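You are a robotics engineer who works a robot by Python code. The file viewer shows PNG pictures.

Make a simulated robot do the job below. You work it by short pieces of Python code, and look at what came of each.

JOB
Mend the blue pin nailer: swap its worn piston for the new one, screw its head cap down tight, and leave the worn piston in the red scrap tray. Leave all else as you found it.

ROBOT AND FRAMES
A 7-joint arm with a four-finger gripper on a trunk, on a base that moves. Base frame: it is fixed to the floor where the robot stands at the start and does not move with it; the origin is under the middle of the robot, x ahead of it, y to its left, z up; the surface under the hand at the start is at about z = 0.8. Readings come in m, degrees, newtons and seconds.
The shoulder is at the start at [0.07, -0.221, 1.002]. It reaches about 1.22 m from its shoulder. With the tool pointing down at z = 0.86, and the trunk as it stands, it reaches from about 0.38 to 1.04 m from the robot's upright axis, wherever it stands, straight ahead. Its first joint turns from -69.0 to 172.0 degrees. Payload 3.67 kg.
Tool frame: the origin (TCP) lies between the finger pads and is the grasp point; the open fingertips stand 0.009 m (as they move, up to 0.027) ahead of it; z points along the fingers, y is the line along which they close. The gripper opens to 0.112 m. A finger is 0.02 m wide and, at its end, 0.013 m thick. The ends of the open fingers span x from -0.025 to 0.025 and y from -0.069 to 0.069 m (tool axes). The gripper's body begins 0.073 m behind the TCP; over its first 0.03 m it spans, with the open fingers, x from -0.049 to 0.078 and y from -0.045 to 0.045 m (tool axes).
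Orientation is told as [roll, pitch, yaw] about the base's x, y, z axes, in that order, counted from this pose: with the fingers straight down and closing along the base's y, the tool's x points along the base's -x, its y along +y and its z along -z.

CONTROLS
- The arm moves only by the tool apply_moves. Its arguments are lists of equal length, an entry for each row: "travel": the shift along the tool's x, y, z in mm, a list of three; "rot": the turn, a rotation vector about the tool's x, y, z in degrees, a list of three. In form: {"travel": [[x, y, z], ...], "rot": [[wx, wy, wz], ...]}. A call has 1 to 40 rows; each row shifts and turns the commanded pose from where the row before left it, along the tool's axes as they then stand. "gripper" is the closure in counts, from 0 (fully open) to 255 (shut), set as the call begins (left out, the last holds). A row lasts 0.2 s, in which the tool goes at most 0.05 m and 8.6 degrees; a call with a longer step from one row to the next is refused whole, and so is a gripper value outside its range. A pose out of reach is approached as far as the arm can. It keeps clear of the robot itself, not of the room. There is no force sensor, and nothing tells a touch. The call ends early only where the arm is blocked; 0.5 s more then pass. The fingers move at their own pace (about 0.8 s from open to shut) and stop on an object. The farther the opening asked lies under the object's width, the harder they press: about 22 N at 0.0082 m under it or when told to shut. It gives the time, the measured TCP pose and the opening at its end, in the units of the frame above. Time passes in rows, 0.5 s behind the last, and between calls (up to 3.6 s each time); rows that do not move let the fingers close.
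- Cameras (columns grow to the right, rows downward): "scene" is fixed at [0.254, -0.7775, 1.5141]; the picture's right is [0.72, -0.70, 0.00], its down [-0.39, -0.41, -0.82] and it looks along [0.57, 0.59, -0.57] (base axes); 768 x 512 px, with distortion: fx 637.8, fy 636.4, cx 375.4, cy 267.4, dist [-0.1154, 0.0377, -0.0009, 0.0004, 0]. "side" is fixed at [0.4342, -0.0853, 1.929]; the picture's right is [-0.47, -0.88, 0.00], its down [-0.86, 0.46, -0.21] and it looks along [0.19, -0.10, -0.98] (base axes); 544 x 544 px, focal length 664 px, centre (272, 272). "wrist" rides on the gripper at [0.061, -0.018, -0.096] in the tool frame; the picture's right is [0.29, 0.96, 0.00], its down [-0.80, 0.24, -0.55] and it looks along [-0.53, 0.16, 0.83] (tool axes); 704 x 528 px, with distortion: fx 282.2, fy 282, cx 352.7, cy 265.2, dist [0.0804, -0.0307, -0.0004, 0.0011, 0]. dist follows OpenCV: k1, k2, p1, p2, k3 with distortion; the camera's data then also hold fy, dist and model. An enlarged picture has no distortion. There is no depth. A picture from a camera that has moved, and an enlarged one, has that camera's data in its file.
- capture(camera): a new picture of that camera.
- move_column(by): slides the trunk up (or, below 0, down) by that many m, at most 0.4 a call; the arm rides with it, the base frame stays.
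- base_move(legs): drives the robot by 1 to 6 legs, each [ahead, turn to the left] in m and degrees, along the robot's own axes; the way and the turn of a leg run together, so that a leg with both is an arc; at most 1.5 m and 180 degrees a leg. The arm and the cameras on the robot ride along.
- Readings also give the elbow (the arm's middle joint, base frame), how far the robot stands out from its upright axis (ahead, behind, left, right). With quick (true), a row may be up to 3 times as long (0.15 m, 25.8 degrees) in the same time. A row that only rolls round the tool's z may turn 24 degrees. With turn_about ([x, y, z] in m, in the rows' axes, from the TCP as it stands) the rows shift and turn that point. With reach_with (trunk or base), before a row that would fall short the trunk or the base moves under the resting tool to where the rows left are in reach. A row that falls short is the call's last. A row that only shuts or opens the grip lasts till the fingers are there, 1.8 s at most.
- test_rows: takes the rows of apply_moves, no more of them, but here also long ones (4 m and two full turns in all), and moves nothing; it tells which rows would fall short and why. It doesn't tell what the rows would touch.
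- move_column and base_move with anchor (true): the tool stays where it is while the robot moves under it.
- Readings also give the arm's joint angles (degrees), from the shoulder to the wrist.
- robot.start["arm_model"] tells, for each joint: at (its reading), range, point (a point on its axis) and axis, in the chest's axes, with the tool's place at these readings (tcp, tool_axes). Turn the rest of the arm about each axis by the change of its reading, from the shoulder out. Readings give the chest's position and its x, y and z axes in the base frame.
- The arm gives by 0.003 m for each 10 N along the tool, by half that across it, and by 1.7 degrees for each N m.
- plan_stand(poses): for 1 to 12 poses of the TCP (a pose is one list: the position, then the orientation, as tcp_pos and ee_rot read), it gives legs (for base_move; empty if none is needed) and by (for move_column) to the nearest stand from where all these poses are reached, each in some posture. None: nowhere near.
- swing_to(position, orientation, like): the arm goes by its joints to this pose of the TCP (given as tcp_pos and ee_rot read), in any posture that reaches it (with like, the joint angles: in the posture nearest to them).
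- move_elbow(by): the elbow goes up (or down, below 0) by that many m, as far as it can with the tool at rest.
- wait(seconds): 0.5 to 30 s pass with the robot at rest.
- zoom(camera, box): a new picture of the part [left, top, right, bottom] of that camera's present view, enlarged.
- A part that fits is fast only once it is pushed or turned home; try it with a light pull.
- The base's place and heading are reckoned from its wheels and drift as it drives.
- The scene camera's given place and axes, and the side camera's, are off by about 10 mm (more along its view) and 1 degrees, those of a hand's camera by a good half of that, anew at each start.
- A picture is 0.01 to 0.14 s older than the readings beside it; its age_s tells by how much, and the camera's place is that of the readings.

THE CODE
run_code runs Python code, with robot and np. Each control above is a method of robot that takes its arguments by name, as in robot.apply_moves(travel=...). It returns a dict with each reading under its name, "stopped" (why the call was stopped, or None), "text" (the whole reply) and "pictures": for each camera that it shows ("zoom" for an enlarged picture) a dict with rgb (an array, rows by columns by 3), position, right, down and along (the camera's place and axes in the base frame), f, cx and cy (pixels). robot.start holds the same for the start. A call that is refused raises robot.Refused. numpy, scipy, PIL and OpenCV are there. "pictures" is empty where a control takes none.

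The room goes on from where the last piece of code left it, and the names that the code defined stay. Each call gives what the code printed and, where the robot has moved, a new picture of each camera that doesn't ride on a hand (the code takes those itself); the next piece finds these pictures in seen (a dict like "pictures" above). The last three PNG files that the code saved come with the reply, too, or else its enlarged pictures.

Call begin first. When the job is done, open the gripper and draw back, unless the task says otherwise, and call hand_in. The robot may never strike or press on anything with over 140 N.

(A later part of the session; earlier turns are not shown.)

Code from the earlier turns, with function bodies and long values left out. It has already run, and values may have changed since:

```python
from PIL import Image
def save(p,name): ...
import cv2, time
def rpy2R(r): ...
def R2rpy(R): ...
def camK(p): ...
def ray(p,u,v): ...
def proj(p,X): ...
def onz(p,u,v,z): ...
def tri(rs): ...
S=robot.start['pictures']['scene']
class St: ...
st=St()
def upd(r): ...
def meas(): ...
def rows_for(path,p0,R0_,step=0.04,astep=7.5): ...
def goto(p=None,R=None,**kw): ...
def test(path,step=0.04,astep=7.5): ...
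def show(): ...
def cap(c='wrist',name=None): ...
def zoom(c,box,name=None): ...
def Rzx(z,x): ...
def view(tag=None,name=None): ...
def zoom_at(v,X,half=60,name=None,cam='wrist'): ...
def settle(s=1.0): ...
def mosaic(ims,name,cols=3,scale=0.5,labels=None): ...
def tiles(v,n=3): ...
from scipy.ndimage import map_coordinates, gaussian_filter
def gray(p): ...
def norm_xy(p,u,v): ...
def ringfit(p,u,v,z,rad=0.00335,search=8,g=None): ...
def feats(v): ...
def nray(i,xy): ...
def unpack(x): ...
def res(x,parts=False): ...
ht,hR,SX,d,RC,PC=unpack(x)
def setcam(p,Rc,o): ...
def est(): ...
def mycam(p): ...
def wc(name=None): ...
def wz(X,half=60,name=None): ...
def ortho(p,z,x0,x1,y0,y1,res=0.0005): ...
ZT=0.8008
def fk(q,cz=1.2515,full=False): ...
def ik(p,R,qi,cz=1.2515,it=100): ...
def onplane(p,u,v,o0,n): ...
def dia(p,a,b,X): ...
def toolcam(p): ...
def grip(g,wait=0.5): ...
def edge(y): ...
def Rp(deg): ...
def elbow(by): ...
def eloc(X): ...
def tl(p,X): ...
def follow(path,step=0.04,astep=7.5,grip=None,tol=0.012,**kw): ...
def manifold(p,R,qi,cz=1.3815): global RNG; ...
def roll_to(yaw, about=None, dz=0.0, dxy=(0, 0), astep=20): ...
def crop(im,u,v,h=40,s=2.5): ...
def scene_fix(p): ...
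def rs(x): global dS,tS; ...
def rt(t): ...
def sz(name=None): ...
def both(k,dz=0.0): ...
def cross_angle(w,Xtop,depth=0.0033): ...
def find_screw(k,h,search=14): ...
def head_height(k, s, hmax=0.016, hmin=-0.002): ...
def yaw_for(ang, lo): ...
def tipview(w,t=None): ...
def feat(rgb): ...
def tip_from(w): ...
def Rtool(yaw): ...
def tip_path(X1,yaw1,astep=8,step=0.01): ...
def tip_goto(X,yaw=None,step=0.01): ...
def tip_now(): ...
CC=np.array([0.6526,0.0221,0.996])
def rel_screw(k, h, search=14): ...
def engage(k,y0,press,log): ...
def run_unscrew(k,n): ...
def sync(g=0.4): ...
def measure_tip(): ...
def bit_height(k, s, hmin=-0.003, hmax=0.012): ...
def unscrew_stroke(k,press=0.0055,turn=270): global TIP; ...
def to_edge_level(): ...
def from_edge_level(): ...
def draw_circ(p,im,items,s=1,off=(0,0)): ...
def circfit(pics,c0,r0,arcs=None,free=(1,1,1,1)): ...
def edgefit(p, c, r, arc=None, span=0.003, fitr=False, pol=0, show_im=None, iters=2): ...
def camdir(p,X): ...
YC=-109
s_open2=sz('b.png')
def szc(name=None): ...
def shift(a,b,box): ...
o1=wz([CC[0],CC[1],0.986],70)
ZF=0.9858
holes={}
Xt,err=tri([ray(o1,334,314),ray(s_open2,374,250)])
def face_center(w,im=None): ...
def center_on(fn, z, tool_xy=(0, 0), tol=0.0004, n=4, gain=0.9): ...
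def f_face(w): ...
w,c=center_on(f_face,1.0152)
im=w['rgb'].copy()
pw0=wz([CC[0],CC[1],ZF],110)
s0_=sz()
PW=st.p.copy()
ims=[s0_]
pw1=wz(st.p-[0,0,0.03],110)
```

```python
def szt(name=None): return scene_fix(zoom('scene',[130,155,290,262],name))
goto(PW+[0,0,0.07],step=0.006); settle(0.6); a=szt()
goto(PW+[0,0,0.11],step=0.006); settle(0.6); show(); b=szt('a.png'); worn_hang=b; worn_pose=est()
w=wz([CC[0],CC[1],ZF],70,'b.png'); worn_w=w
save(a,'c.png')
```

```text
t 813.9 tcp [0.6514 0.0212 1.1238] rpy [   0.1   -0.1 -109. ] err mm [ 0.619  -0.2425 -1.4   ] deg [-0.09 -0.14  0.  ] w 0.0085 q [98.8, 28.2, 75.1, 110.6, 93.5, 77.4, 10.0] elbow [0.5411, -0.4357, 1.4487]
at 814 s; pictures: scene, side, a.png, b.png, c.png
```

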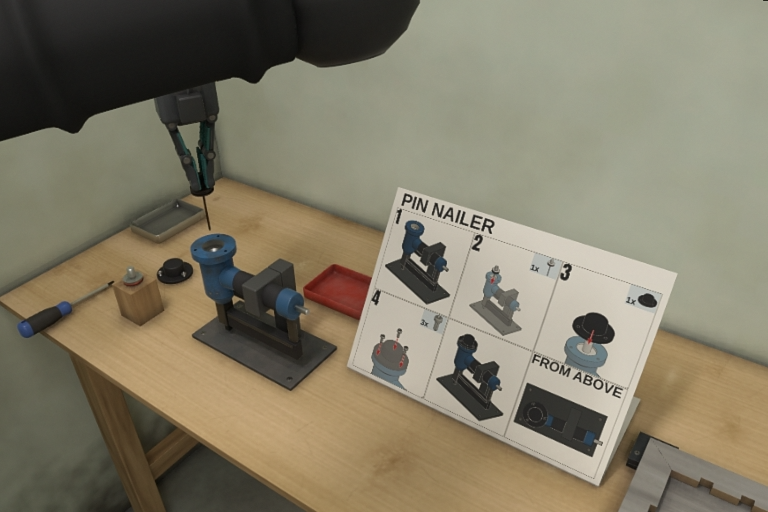

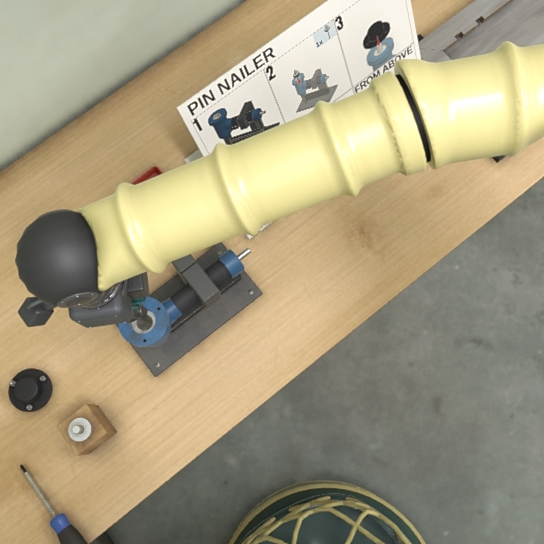

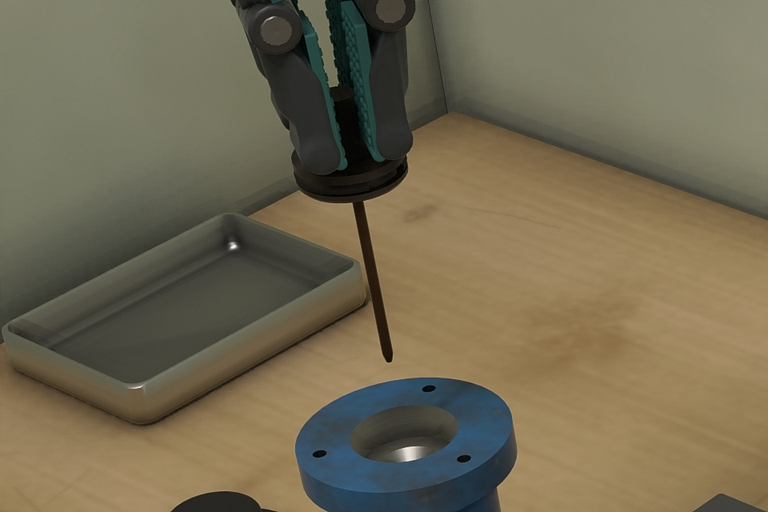

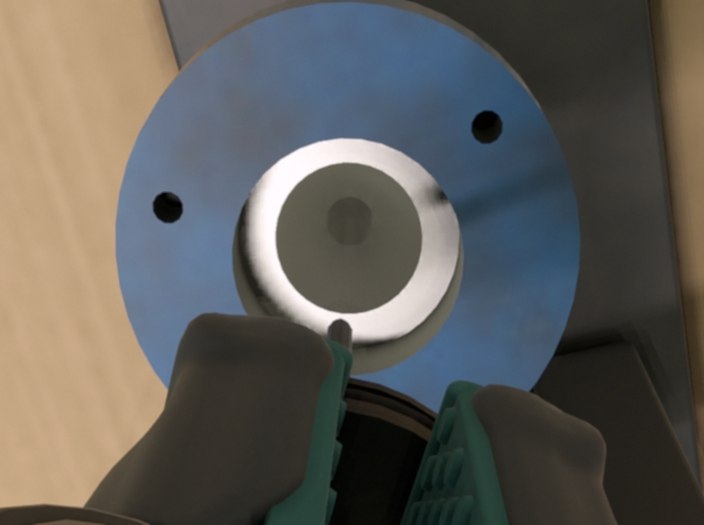

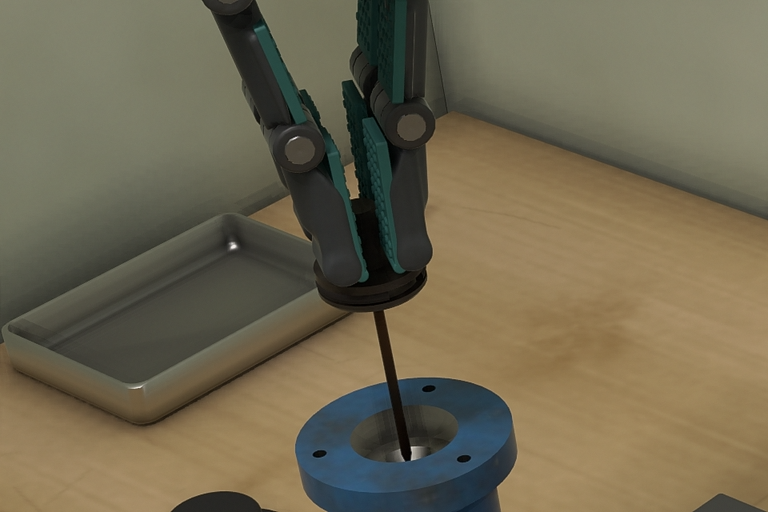

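```python
LP=0.111
print(proj(worn_hang,worn_pose[0]+worn_pose[1][:,2]*LP))
TR=np.array([0.867,-0.044,ZT]); dT=np.array([np.cos(np.radians(-77.5)),np.sin(np.radians(-77.5)),0])
def Rt(tilt,d=dT):
    a=np.radians(tilt); return Rzx(d*np.sin(a)+np.array([0,0,-np.cos(a)]), d*np.cos(a)+np.array([0,0,np.sin(a)]))
tipT=TR+dT*0.048+[0,0,0.005]
goto(st.p+[0,0,0.03],step=0.01)
for nm,pre in [('neg',[rpy2R([0,0,-180]),rpy2R([0,0,-250])]),('pos',[rpy2R([0,0,-20]),rpy2R([0,0,60])])]:
    path=[([0.80,0.10,1.15],pre[0]),([0.85,0.05,1.10],pre[1])]+[(tipT+[0,0,h]-Rt(t)[:,2]*LP,Rt(t)) for t,h in [(20,0.12),(45,0.08),(63,0.05),(63,0)]]
    print(nm,test(path))
    q=np.array(st.r['joint angles'])
    for p_,R_ in path:
        q=ik(np.array(p_),R_,q,1.3815,200)
        if q is None: print('  fail'); break
        print('  ',q.round(0),fk(q,1.3815,True)[2][[3,5]].round(2).tolist())
```

```text
[[389.8229 365.7529]]
neg every row is in reach
   [ 99.  15.  75.  83. 101.  79.  66.] [[0.58, -0.32, 1.46], [0.8, 0.1, 1.37]]
   [ 98.  16.  70.  77. 102.  75. 128.] [[0.58, -0.33, 1.44], [0.85, 0.05, 1.32]]
   [ 99.  14.  58.  76.  92.  78. 138.] [[0.58, -0.32, 1.44], [0.85, 0.02, 1.24]]
   [ 94.  -2.  47.  66.  85.  89. 146.] [[0.59, -0.18, 1.39], [0.83, 0.14, 1.12]]
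   [ 85. -13.  38.  52.  81.  98. 145.] [[0.57, -0.09, 1.31], [0.81, 0.2, 1.01]]
   [ 79. -14.  36.  44.  79.  96. 144.] [[0.55, -0.07, 1.26], [0.81, 0.2, 0.96]]
pos would fall short: row 2, 3, 4, 5, 6 (row 2: joint 7 at its end (1 is at the shoulder); short by 0.007 m and 7.0 degrees; another posture of the arm reaches the last pose; with reach_with the robot looks for a place from which the rows are in reach)
   [ 96.  15.  81.  83.  96.  83. -93.] [[0.58, -0.32, 1.43], [0.8, 0.1, 1.37]]
  fail
at 815 s; pictures: scene, side
```

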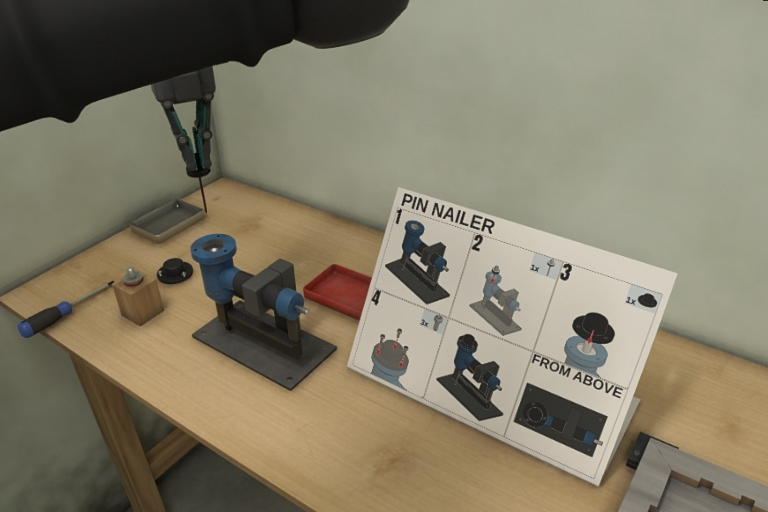

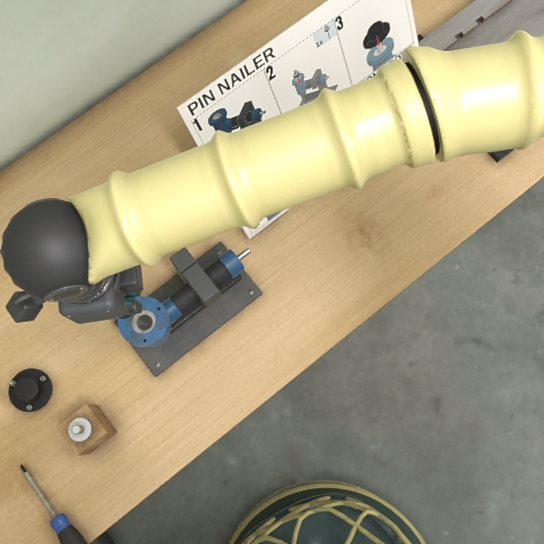

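```python
follow([([0.80,0.10,1.15],rpy2R([0,0,-180])),([0.85,0.05,1.10],rpy2R([0,0,-250]))],step=0.03)
settle(0.5); tw=wz(TR,130); 
follow([(tipT-dT*0.04+[0,0,h]-Rt(t)[:,2]*LP,Rt(t)) for t,h in [(20,0.12),(45,0.08)]],step=0.03)
goto(tipT+[0,0,0.05]-Rt(63)[:,2]*LP,Rt(63),step=0.02); settle(0.6); show()
w=wz(TR,150,'a.png')
o=ortho(tw,ZT+0.02,0.78,0.96,-0.14,0.06,0.0004)
for X in [TR,tipT]: cv2.circle(o,(int((0.06-X[1])/0.0004),int((0.96-X[0])/0.0004)),3,(255,255,0),-1)
Image.fromarray(o).save('b.png')
s=zoom('scene',[220,170,400,330],'c.png')
```

```text
t 823.9 tcp [0.8556 0.0058 0.9071] rpy [ -0.4  63.2 102.3] err mm [-0.3829  0.1048  0.9071] deg [-0.16 -0.22  0.16] w 0.0085 q [84.6, -12.5, 38.4, 51.4, 80.0, 98.4, 145.3] elbow [0.5683, -0.0865, 1.3069]
at 824 s; pictures: scene, side, a.png, b.png, c.png
```

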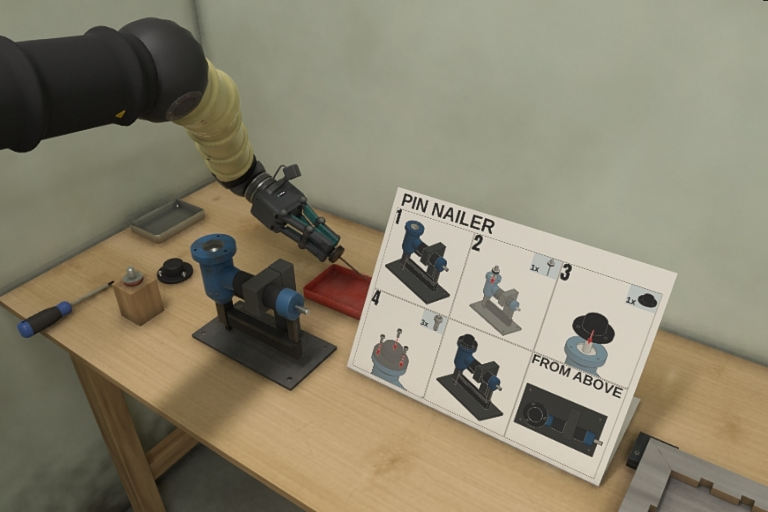

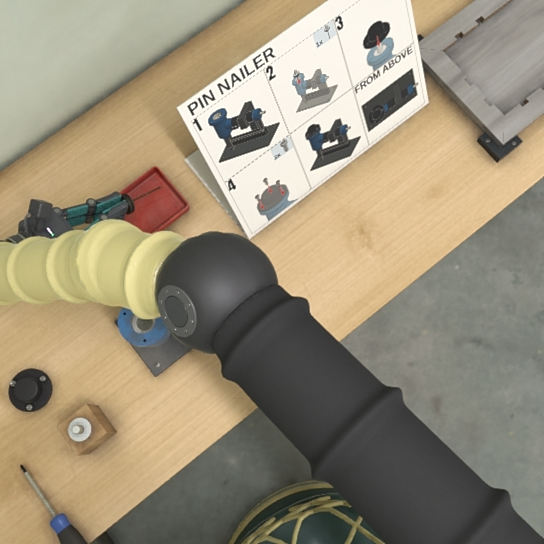

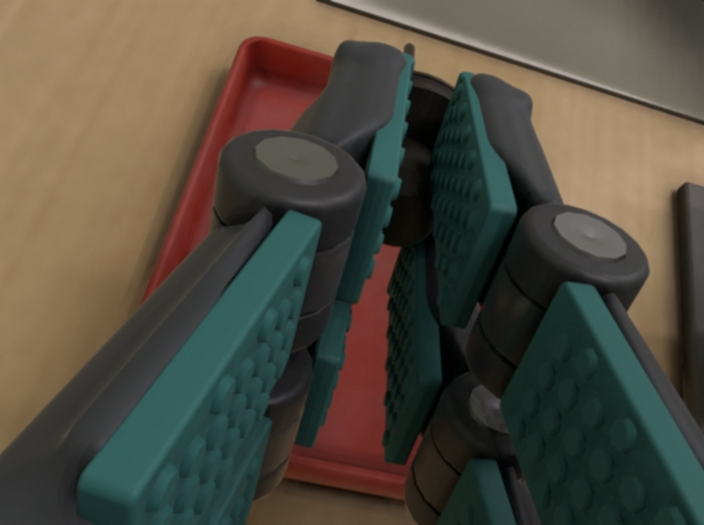

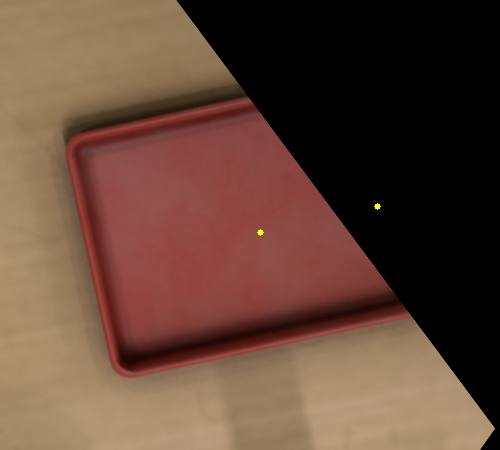

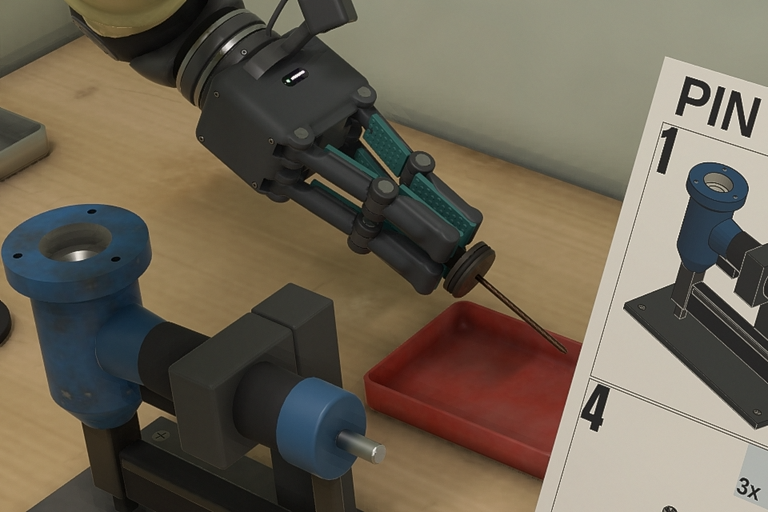

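```python
goto(tipT+[0,0,0.015]-Rt(66)[:,2]*LP,Rt(66),step=0.01)
goto(tipT-Rt(66)[:,2]*LP,step=0.004); settle(0.6); show()
a=zoom('scene',[270,215,400,330])
print(grip(200,1.0)); b=zoom('scene',[270,215,400,330])
goto(st.p+[0,0,0.03]-st.R[:,2]*0.02,step=0.01); goto(st.p+[0,0,0.06]-dT*0.03,step=0.02)
goto([0.84,0.03,1.05],Rt(20)); goto([0.84,0.03,1.10],[0,0,-250]); settle(0.5); c=zoom('scene',[270,215,400,330])
mosaic([a,b,c],'a.png',cols=3,scale=0.75)
goto([0.80,0.06,1.10],[0,0,-180]); settle(0.5); w=wz(TR,110,'b.png')
```

```text
t 827.1 tcp [0.8581 0.0072 0.8522] rpy [ -0.8  65.9 102. ] err mm [ 2.6586 -0.9377  1.2522] deg [ 0.17 -0.3   0.23] w 0.0085 q [76.9, -15.8, 35.2, 40.7, 77.4, 97.8, 142.8] elbow [0.5435, -0.0581, 1.2426]
0.0241
at 838 s; pictures: scene, side, a.png, b.png
```

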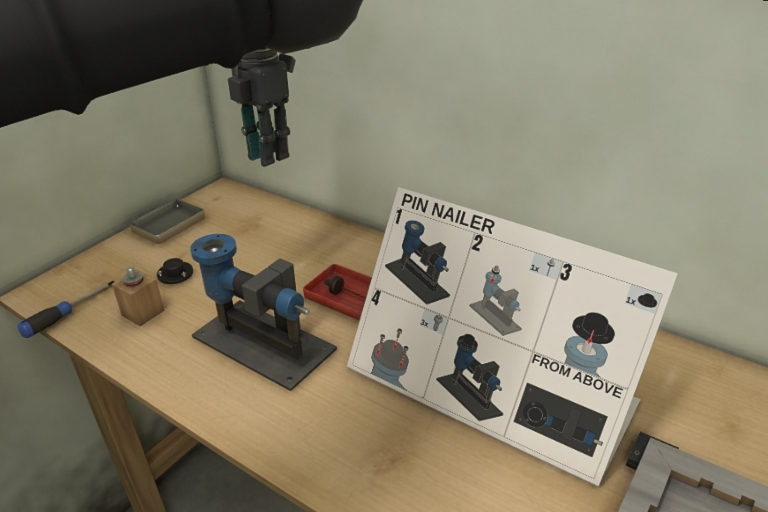

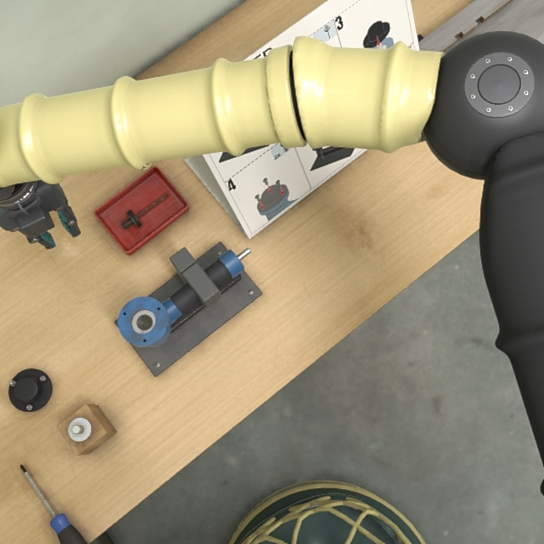

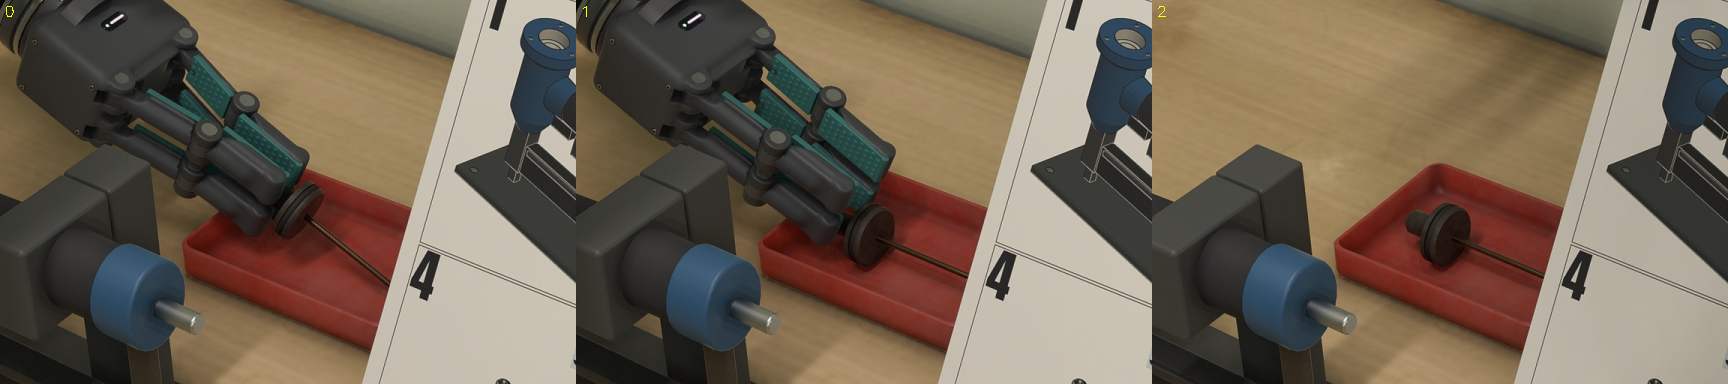

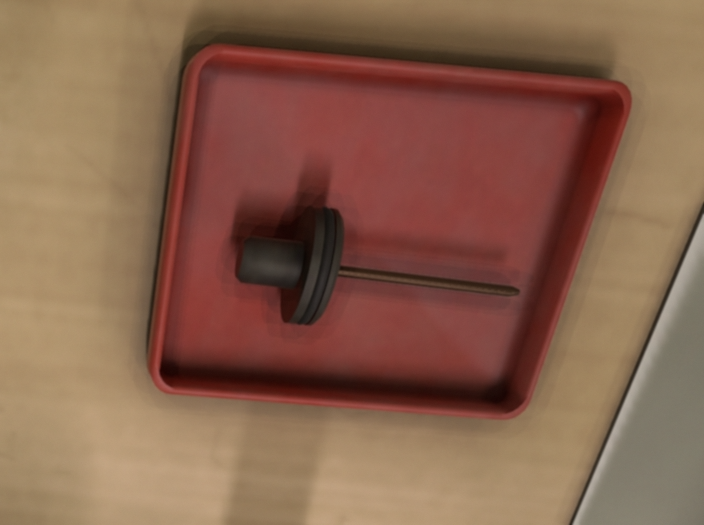

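```python
grip(150)
NP=np.array([0.572,0.185,0.902])
goto([0.62,0.17,1.10],[0,0,YC]); goto([NP[0],NP[1],1.0],[0,0,-20]); goto([NP[0],NP[1],0.96]); settle(); show(); sync(0.5)
n1=wz(NP-[0,0,0.015],75)
goto([NP[0],NP[1],0.96],[0,0,YC]); goto([NP[0],NP[1],0.96],[0,0,-190]); settle(); show(); n2=wz(NP-[0,0,0.015],75)
goto([NP[0],NP[1],0.96],[0,0,YC]); settle(); show(); n3=wz(NP-[0,0,0.015],75)
us=proj(scene_fix(S),NP)[0]; boxn=[us[0]-64,us[1]-50,us[0]+64,us[1]+35]
def szn(name=None): return scene_fix(zoom('scene',boxn,name))
n4=szn()
mosaic([n1,n2,n3,n4],'a.png',cols=2,scale=1)
```

```text
t 846.2 tcp [0.5756 0.1845 0.9595] rpy [  0.1  -0.1 -20.1] err mm [ 3.6 -0.5 -0.5] deg [ 0.06 -0.13 -0.1 ] w 0.0461 q [90.0, 8.3, 68.0, 103.9, 84.4, 68.7, -63.2] elbow [0.5891, -0.2651, 1.3599]
t 853.4 tcp [0.5716 0.1857 0.9601] rpy [  0.   -0.1 170.2] err mm [-0.4  0.7  0.1] deg [0.02 0.1  0.2 ] w 0.0461 q [83.6, 10.4, 75.1, 104.2, 79.7, 76.1, 105.7] elbow [0.5825, -0.2794, 1.3024]
t 857.0 tcp [0.571  0.1849 0.9593] rpy [   0.3    0.1 -109. ] err mm [-1.  -0.1 -0.7] deg [-0.   -0.32 -0.  ] w 0.0461 q [88.0, 9.2, 70.8, 104.5, 82.6, 71.7, 25.8] elbow [0.5886, -0.2689, 1.3353]
at 857 s; pictures: scene, side, a.png
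```

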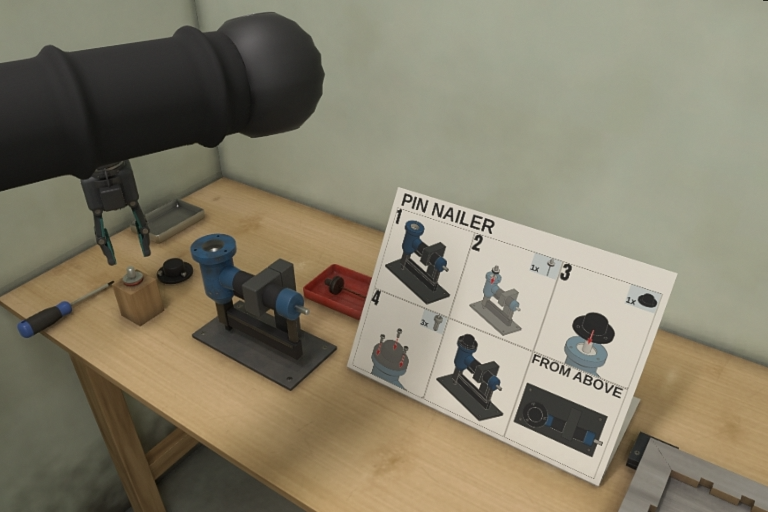

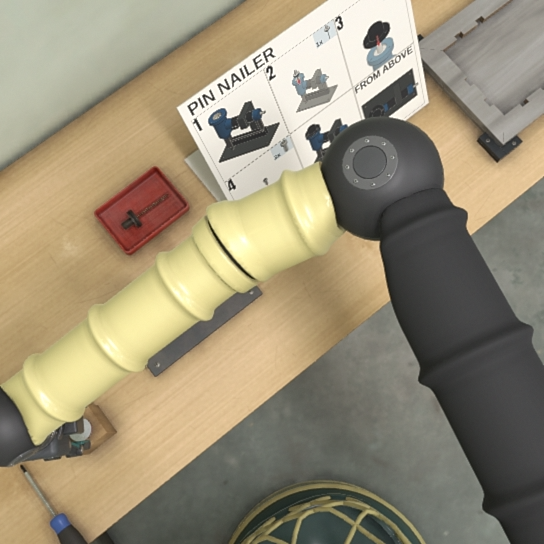

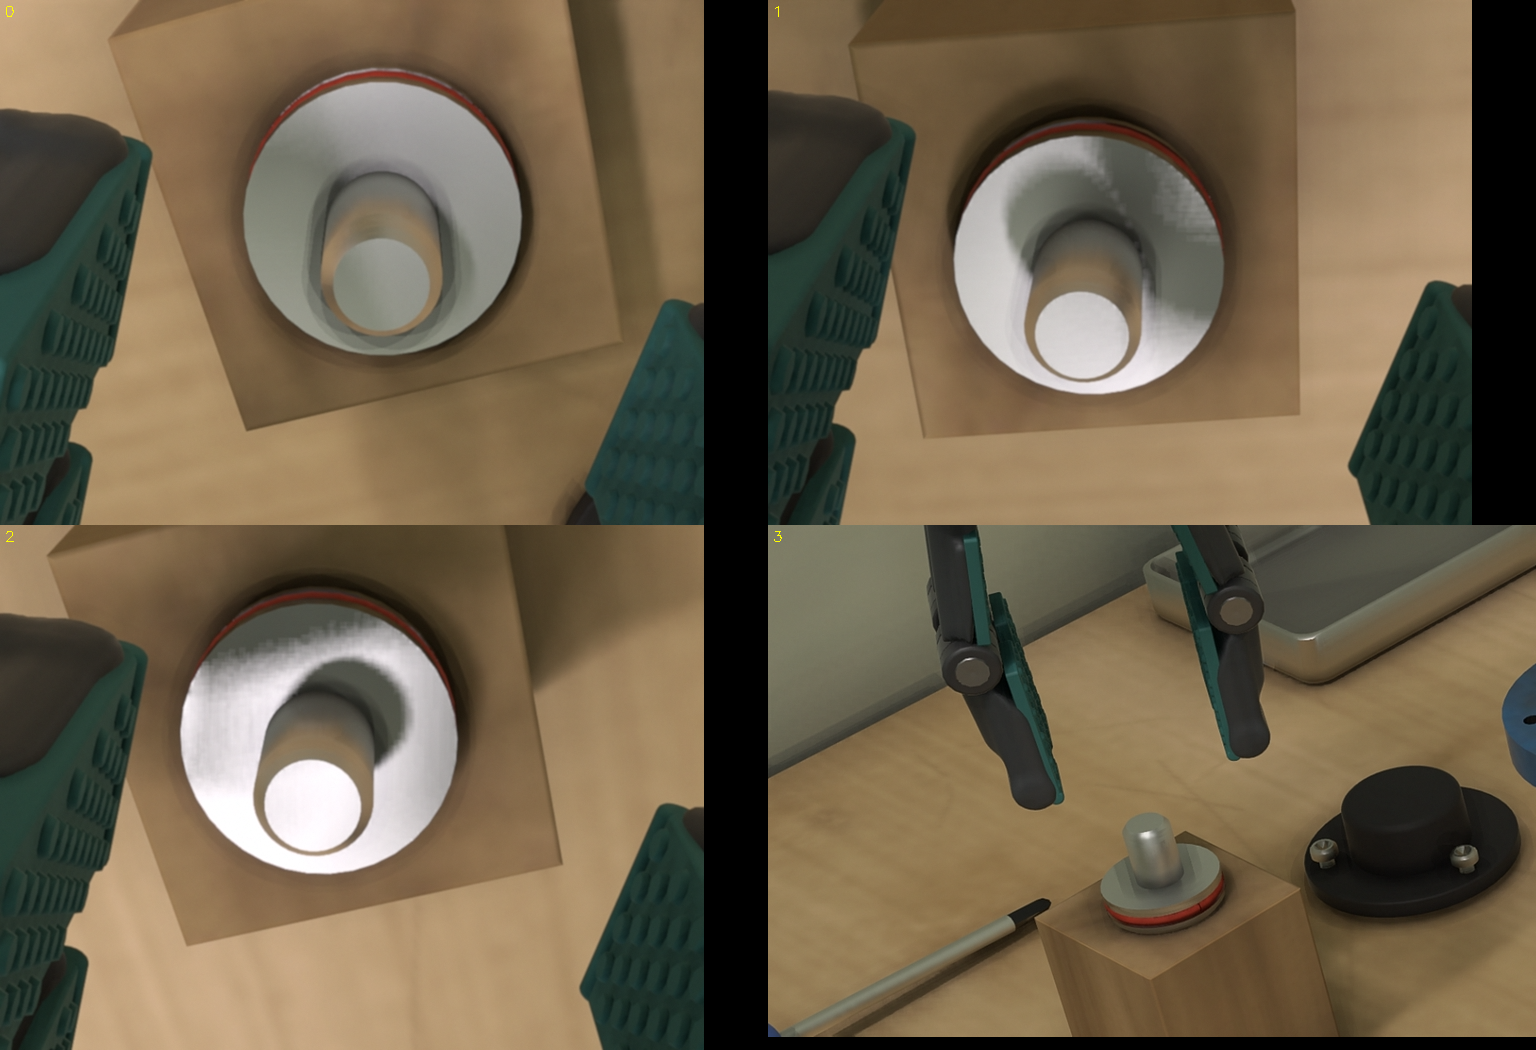

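```python
Xt,err=tri([ray(n1,381,284),ray(n2,314,334),ray(n3,313,280)]); print(Xt,err); print(tri([ray(n1,381,284),ray(n2,314,334),ray(n3,313,280),ray(n4,380,297)]))
for p in (n1,n2,n3):
    print(edgefit(p,Xt,0.0055,None,span=0.0015,fitr=True,pol=-1),edgefit(p,Xt-[0,0,0.02],0.0175,None,span=0.002,fitr=True,pol=-1))
NP=Xt.copy()
def f_new(w):
    if isinstance(w,str): return wz(NP-[0,0,0.015],110)
    c,r,q=edgefit(w,NP-[0,0,0.02],0.0173,None,span=0.003,pol=-1); return c,q
goto([NP[0],NP[1],NP[2]+0.035],step=0.01); settle()
w,c=center_on(f_new,0,n=2)
goto([st.p[0],st.p[1],NP[2]+0.0115],step=0.006); settle(); show()
w,c=center_on(f_new,0,n=4); show()
im=w['rgb'].copy(); print(edgefit(w,NP-[0,0,0.02],0.0173,None,span=0.003,pol=-1,fitr=True,show_im=im)); Image.fromarray(im).save('a.png'); s=szn('b.png')
```

```text
[0.5687 0.1888 0.9034] [np.float64(0.00028088771132677625), np.float64(0.00025027240214670873), np.float64(0.0004103439590608439)]
(array([0.5691, 0.1885, 0.9026]), [np.float64(0.00033626062531823454), np.float64(0.0006403155597752364), np.float64(0.0008414183302458562), np.float64(0.001383291217870978)])
(array([0.5691, 0.1888, 0.9034]), np.float64(0.0055255834984449205), np.float64(0.7916666666666666)) (array([0.5691, 0.1888, 0.8834]), np.float64(0.017543985633883805), np.float64(1.0))
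(array([0.5686, 0.1886, 0.9034]), np.float64(0.00555033008697378), np.float64(1.0)) (array([0.5686, 0.1886, 0.8834]), np.float64(0.01757986453655004), np.float64(0.9916666666666667))
(array([0.5683, 0.1889, 0.9034]), np.float64(0.005570660164520899), np.float64(1.0)) (array([0.5682, 0.1889, 0.8834]), np.float64(0.017616148571281198), np.float64(1.0))
  off [-0.03 -0.82] q 0.42 depth 55.3
  off [-0.15 -0.74] q 0.41 depth 55.3
t 862.2 tcp [0.5686 0.1895 0.9147] rpy [   0.3    0.1 -109. ] err mm [-0.0544  1.4199 -0.2367] deg [-0.   -0.32 -0.  ] w 0.0461 q [85.4, 7.9, 68.4, 102.4, 79.9, 69.4, 26.3] elbow [0.5875, -0.2611, 1.3108]
  off [0.4  0.19] q 0.42 depth 31.4
  off [0.4  0.18] q 0.4 depth 31.4
  off [-0.33 -0.31] q 0.55 depth 30.8
  off [0.22 0.71] q 0.71 depth 31.3
t 865.3 tcp [0.5694 0.1879 0.9146] rpy [   0.3    0.1 -109. ] err mm [ 0.3219 -0.2384 -0.3367] deg [-0.   -0.32 -0.  ] w 0.0461 q [85.4, 8.0, 68.4, 102.4, 79.9, 69.5, 26.2] elbow [0.5858, -0.2595, 1.3125]
(array([0.5695, 0.1886, 0.8834]), np.float64(0.017449703085935606), np.float64(0.7916666666666666))
at 865 s; pictures: scene, side, a.png, b.png
```

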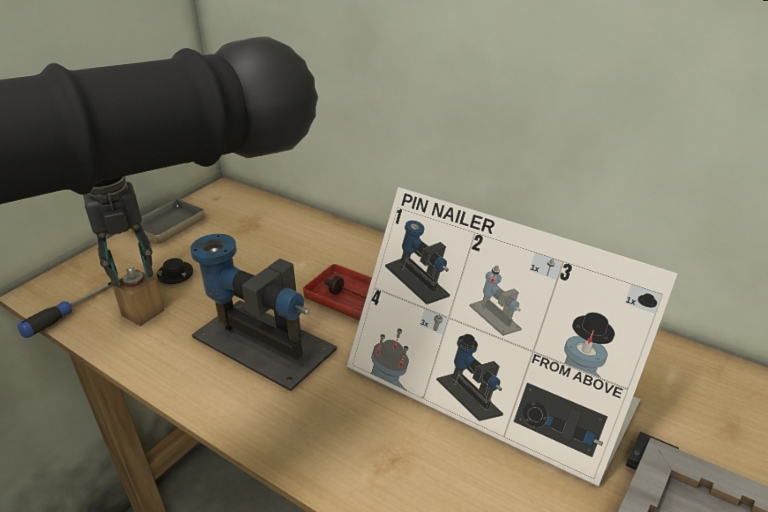

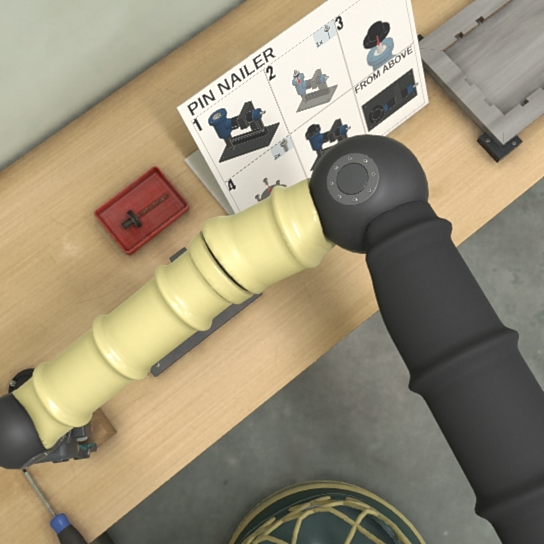

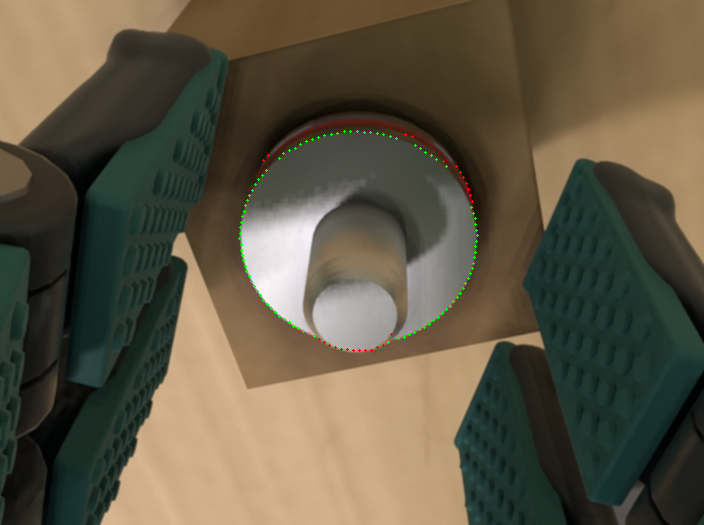

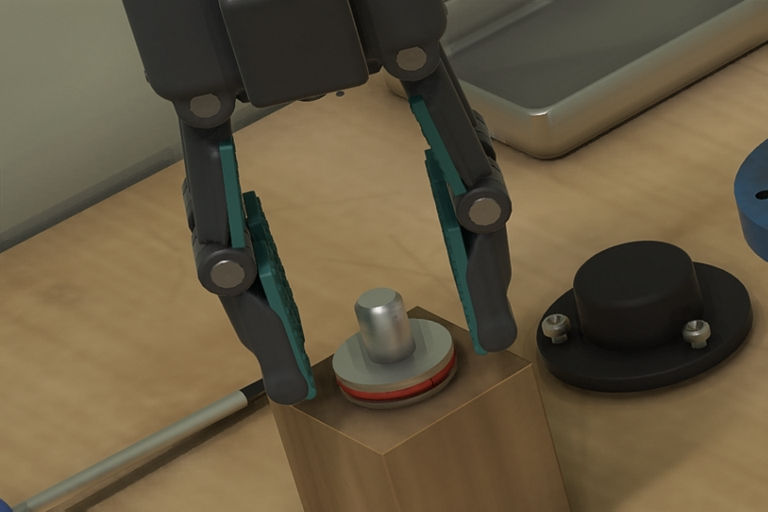

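```python
goto(st.p+[0.0001,0.0004,0.001]); settle(0.5)
print(grip(215)); print(grip(255,0.8)); show(); PN=st.p.copy(); ims=[szn()]
for dz,stp in [(0.01,0.003),(0.05,0.005)]:
    goto(PN+[0,0,dz],step=stp); settle(0.6); show(); ims.append(szn())
mosaic([x['rgb'][50:512,200:600] for x in ims],'a.png',cols=3,scale=1)
```

```text
0.018
0.0084
t 868.6 tcp [0.5681 0.1884 0.916 ] rpy [   0.2    0.1 -109. ] err mm [-1.0781 -0.1384  0.0633] deg [ 0.03 -0.22 -0.  ] w 0.0084 q [85.4, 7.9, 68.4, 102.5, 80.0, 69.5, 26.2] elbow [0.588, -0.2618, 1.3137]
t 870.5 tcp [0.5689 0.1893 0.926 ] rpy [   0.2    0.1 -109. ] err mm [-0.2781  0.7616  0.0633] deg [ 0.03 -0.22 -0.  ] w 0.0084 q [86.2, 8.1, 68.9, 102.9, 80.7, 69.9, 26.2] elbow [0.591, -0.2587, 1.3204]
t 873.0 tcp [0.5686 0.1879 0.965 ] rpy [   0.2    0.1 -109. ] err mm [-0.5781 -0.6384 -0.9367] deg [ 0.03 -0.22 -0.  ] w 0.0084 q [88.8, 8.7, 70.6, 104.7, 83.4, 71.4, 26.4] elbow [0.5891, -0.2646, 1.3435]
at 873 s; pictures: scene, side, a.png
```

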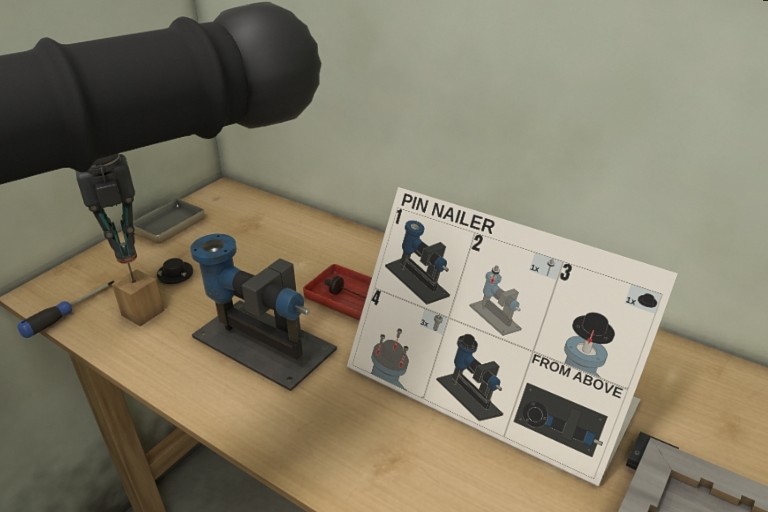

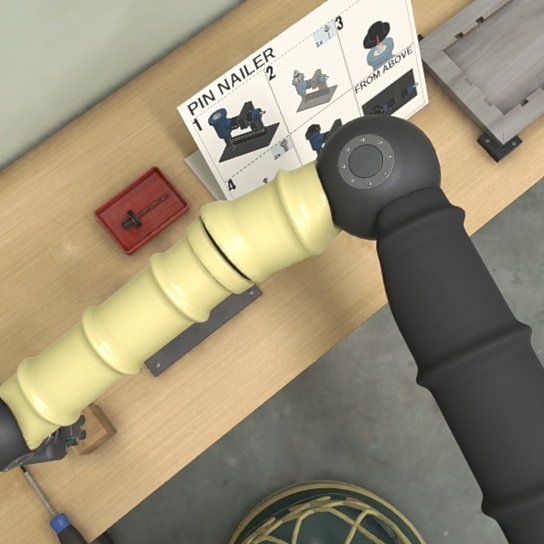

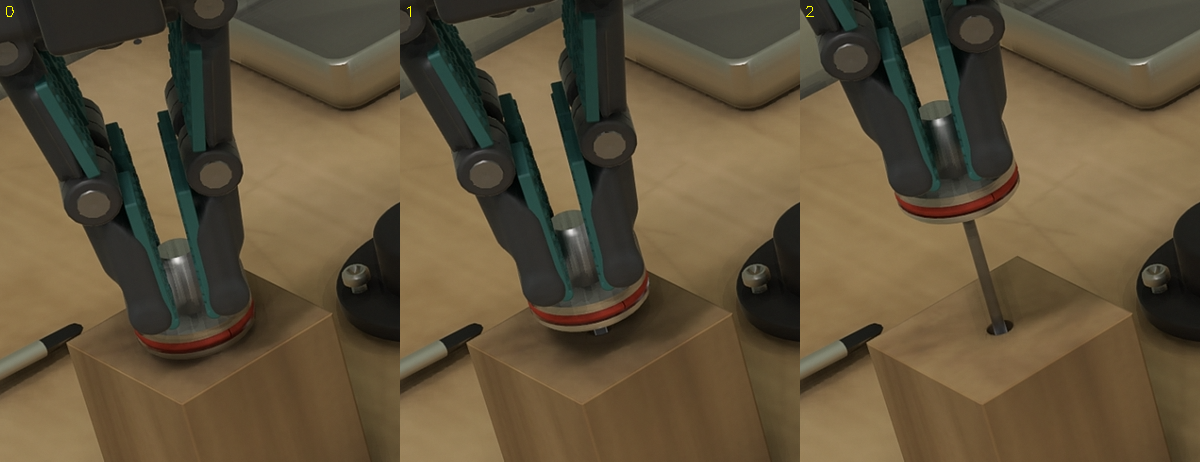

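```python
goto(PN+[0,0,0.10],step=0.008); goto([PN[0],PN[1],1.15],step=0.03)
goto([CC[0],CC[1],1.15],step=0.025); elbow(1.45-st.r['elbow'][2]); goto([CC[0],CC[1],1.1252],step=0.01); settle(); show()
def holes_center(w,ks='AC',im=None):
    cs=[]
    c0=edgefit(w,[CC[0],CC[1],ZF],0.0361,(camdir(w,CC),100),span=0.004,pol=0)[0] if False else np.array([CC[0],CC[1],ZF])
    qs=[]
    for k in ks:
        X=np.array([SX[k][0],SX[k][1],ZF]); uv=proj(w,X)[0]
        g=gaussian_filter(gray(w),2); rpx=np.linalg.norm(proj(w,X+[0.0021,0,0])[0]-uv); R_=int(rpx*2)
        sub=gaussian_filter(gray(w),rpx*0.6)[int(uv[1])-R_:int(uv[1])+R_+1,int(uv[0])-R_:int(uv[0])+R_+1]; j,i=np.unravel_index(sub.argmin(),sub.shape)
        X0=onz(w,int(uv[0])-R_+i,int(uv[1])-R_+j,ZF)
        c,r,q=edgefit(w,X0,0.0021,None,span=0.0012,pol=1,show_im=im); cs.append(c-X); qs.append(q)
    return c0+np.mean(cs,0),min(qs)
w=wz([CC[0],CC[1],ZF],70); im=w['rgb'].copy(); c,q=holes_center(w,im=im); print(c,q,tl(w,c))
print(tl(worn_w,holes_center(worn_w)[0]))
b=szt(); mosaic([worn_w,im],'a.png',cols=2,scale=1); mosaic([worn_hang['rgb'][80:512,220:560],b['rgb'][80:512,220:560]],'b.png',cols=2,scale=2)
```

```text
t 878.8 tcp [0.6515 0.0212 1.1487] rpy [   0.2    0.1 -109. ] err mm [-1.1 -0.9 -1.3] deg [ 0.03 -0.22 -0.  ] w 0.0084 q [101.2, 28.5, 76.9, 110.8, 96.3, 79.3, 9.6] elbow [0.536, -0.4374, 1.4558]
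t 880.9 tcp [0.6503 0.0211 1.1247] rpy [   0.2    0.1 -109. ] err mm [-2.3 -1.  -0.5] deg [ 0.03 -0.22 -0.  ] w 0.0084 q [99.9, 28.2, 75.5, 110.7, 94.5, 77.8, 9.9] elbow [0.5383, -0.4331, 1.4425]
[0.6517 0.0205 0.9858] 0.9083333333333333 [ -1.031    0.3725 139.15  ]
[  0.9935   0.4696 138.699 ]
at 881 s; pictures: scene, side, a.png, b.png
```

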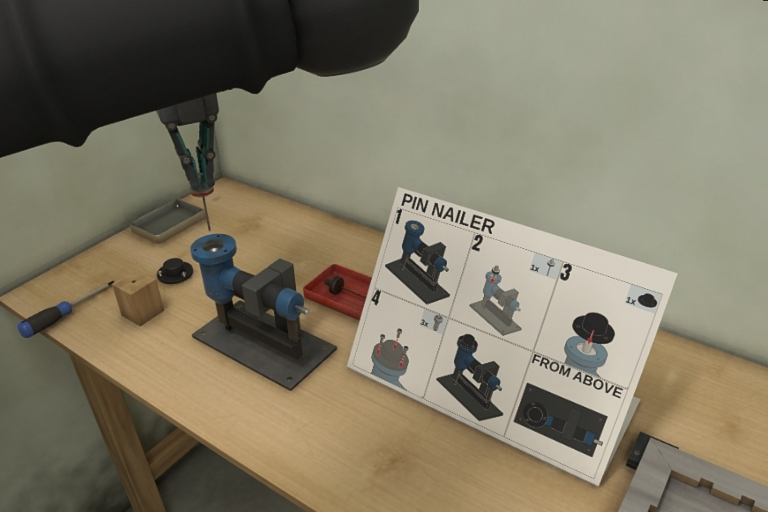

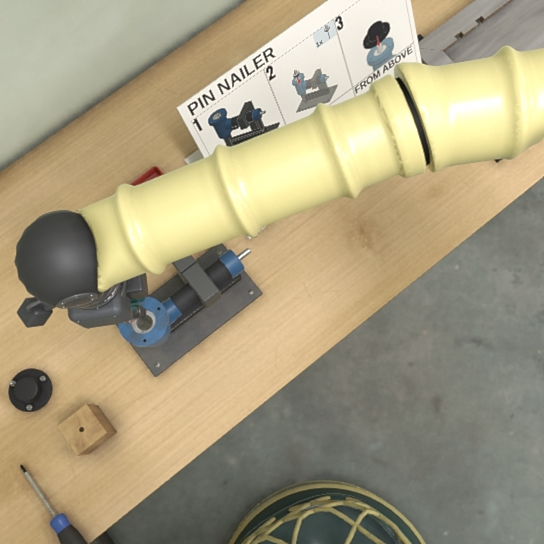

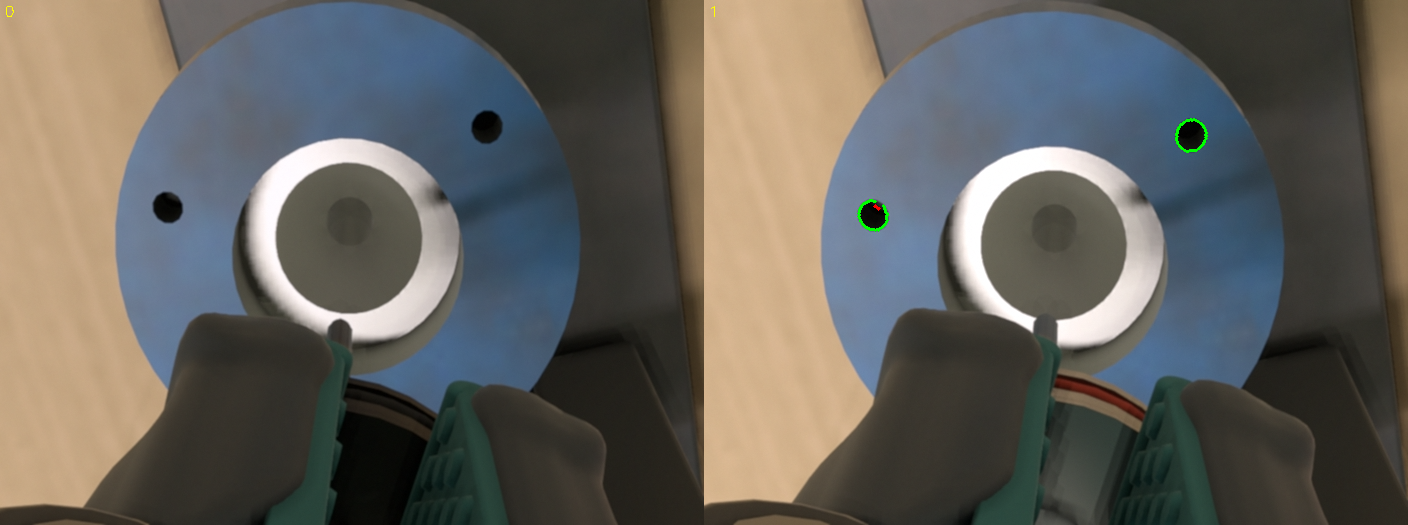

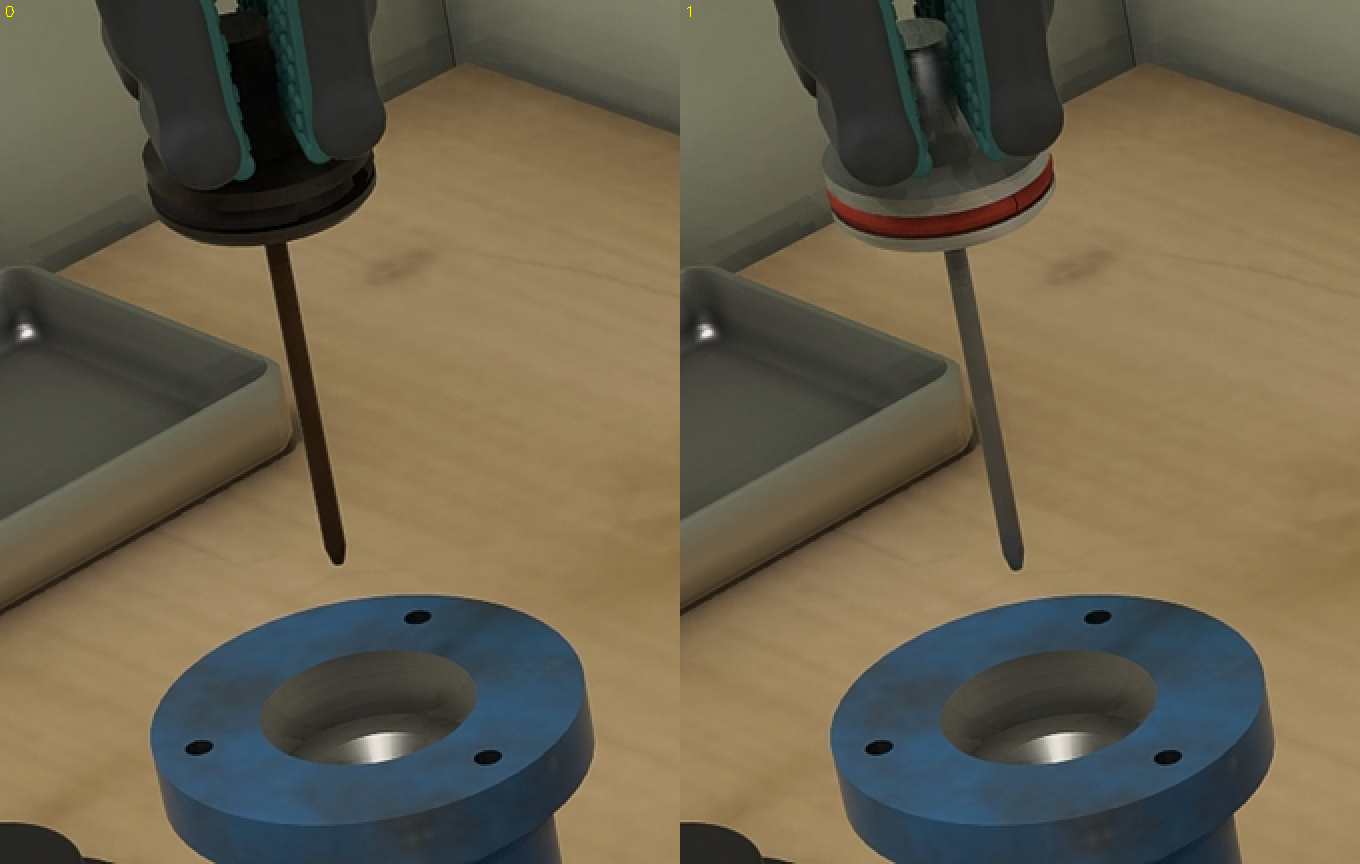

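```python
def f_holes(w): return wz([CC[0],CC[1],ZF],110) if isinstance(w,str) else holes_center(w)
w,c=center_on(f_holes,0,n=3)
goto([st.p[0],st.p[1],1.075],step=0.008); settle(0.6); w,c=center_on(f_holes,0,n=3)
goto([st.p[0],st.p[1],1.0335],step=0.005); settle(0.6); show(); w,c=center_on(f_holes,0,n=5,tol=0.0003)
im=w['rgb'].copy(); holes_center(w,im=im); Image.fromarray(im).save('a.png'); s=sz(); 
Image.fromarray(cv2.resize(s['rgb'][150:400,230:540],None,fx=3,fy=3,interpolation=cv2.INTER_CUBIC)).save('b.png'); show()
```

```text
off [ 0.01 -1.05] q 0.98 depth 139.2
  off [-0.35 -0.54] q 0.98 depth 139.2
  off [0.13 0.68] q 0.97 depth 139.5
  off [0.05 1.42] q 1.0 depth 88.5
  off [ 0.25 -0.18] q 1.0 depth 88.3
t 889.4 tcp [0.6513 0.0208 1.0319] rpy [   0.2    0.1 -109. ] err mm [-1.0409 -1.1465 -1.6   ] deg [ 0.03 -0.22 -0.  ] w 0.0084 q [94.9, 26.8, 70.7, 109.2, 88.2, 72.3, 11.0] elbow [0.5512, -0.4248, 1.4009]
  off [ 1.19 -1.05] q 1.0 depth 46.9
  off [ 0.14 -0.28] q 1.0 depth 47.3
  off [0.04 0.45] q 1.0 depth 46.7
  off [0.05 0.44] q 1.0 depth 46.7
  off [-0.26 -1.13] q 0.99 depth 47.5
t 893.4 tcp [0.6515 0.0222 1.0331] rpy [   0.2    0.1 -109. ] err mm [-2.1252  0.65   -0.4   ] deg [ 0.03 -0.22 -0.  ] w 0.0084 q [94.9, 26.8, 70.6, 109.0, 88.3, 72.3, 10.8] elbow [0.5475, -0.4243, 1.3999]
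at 893 s; pictures: scene, side, a.png, b.png
```

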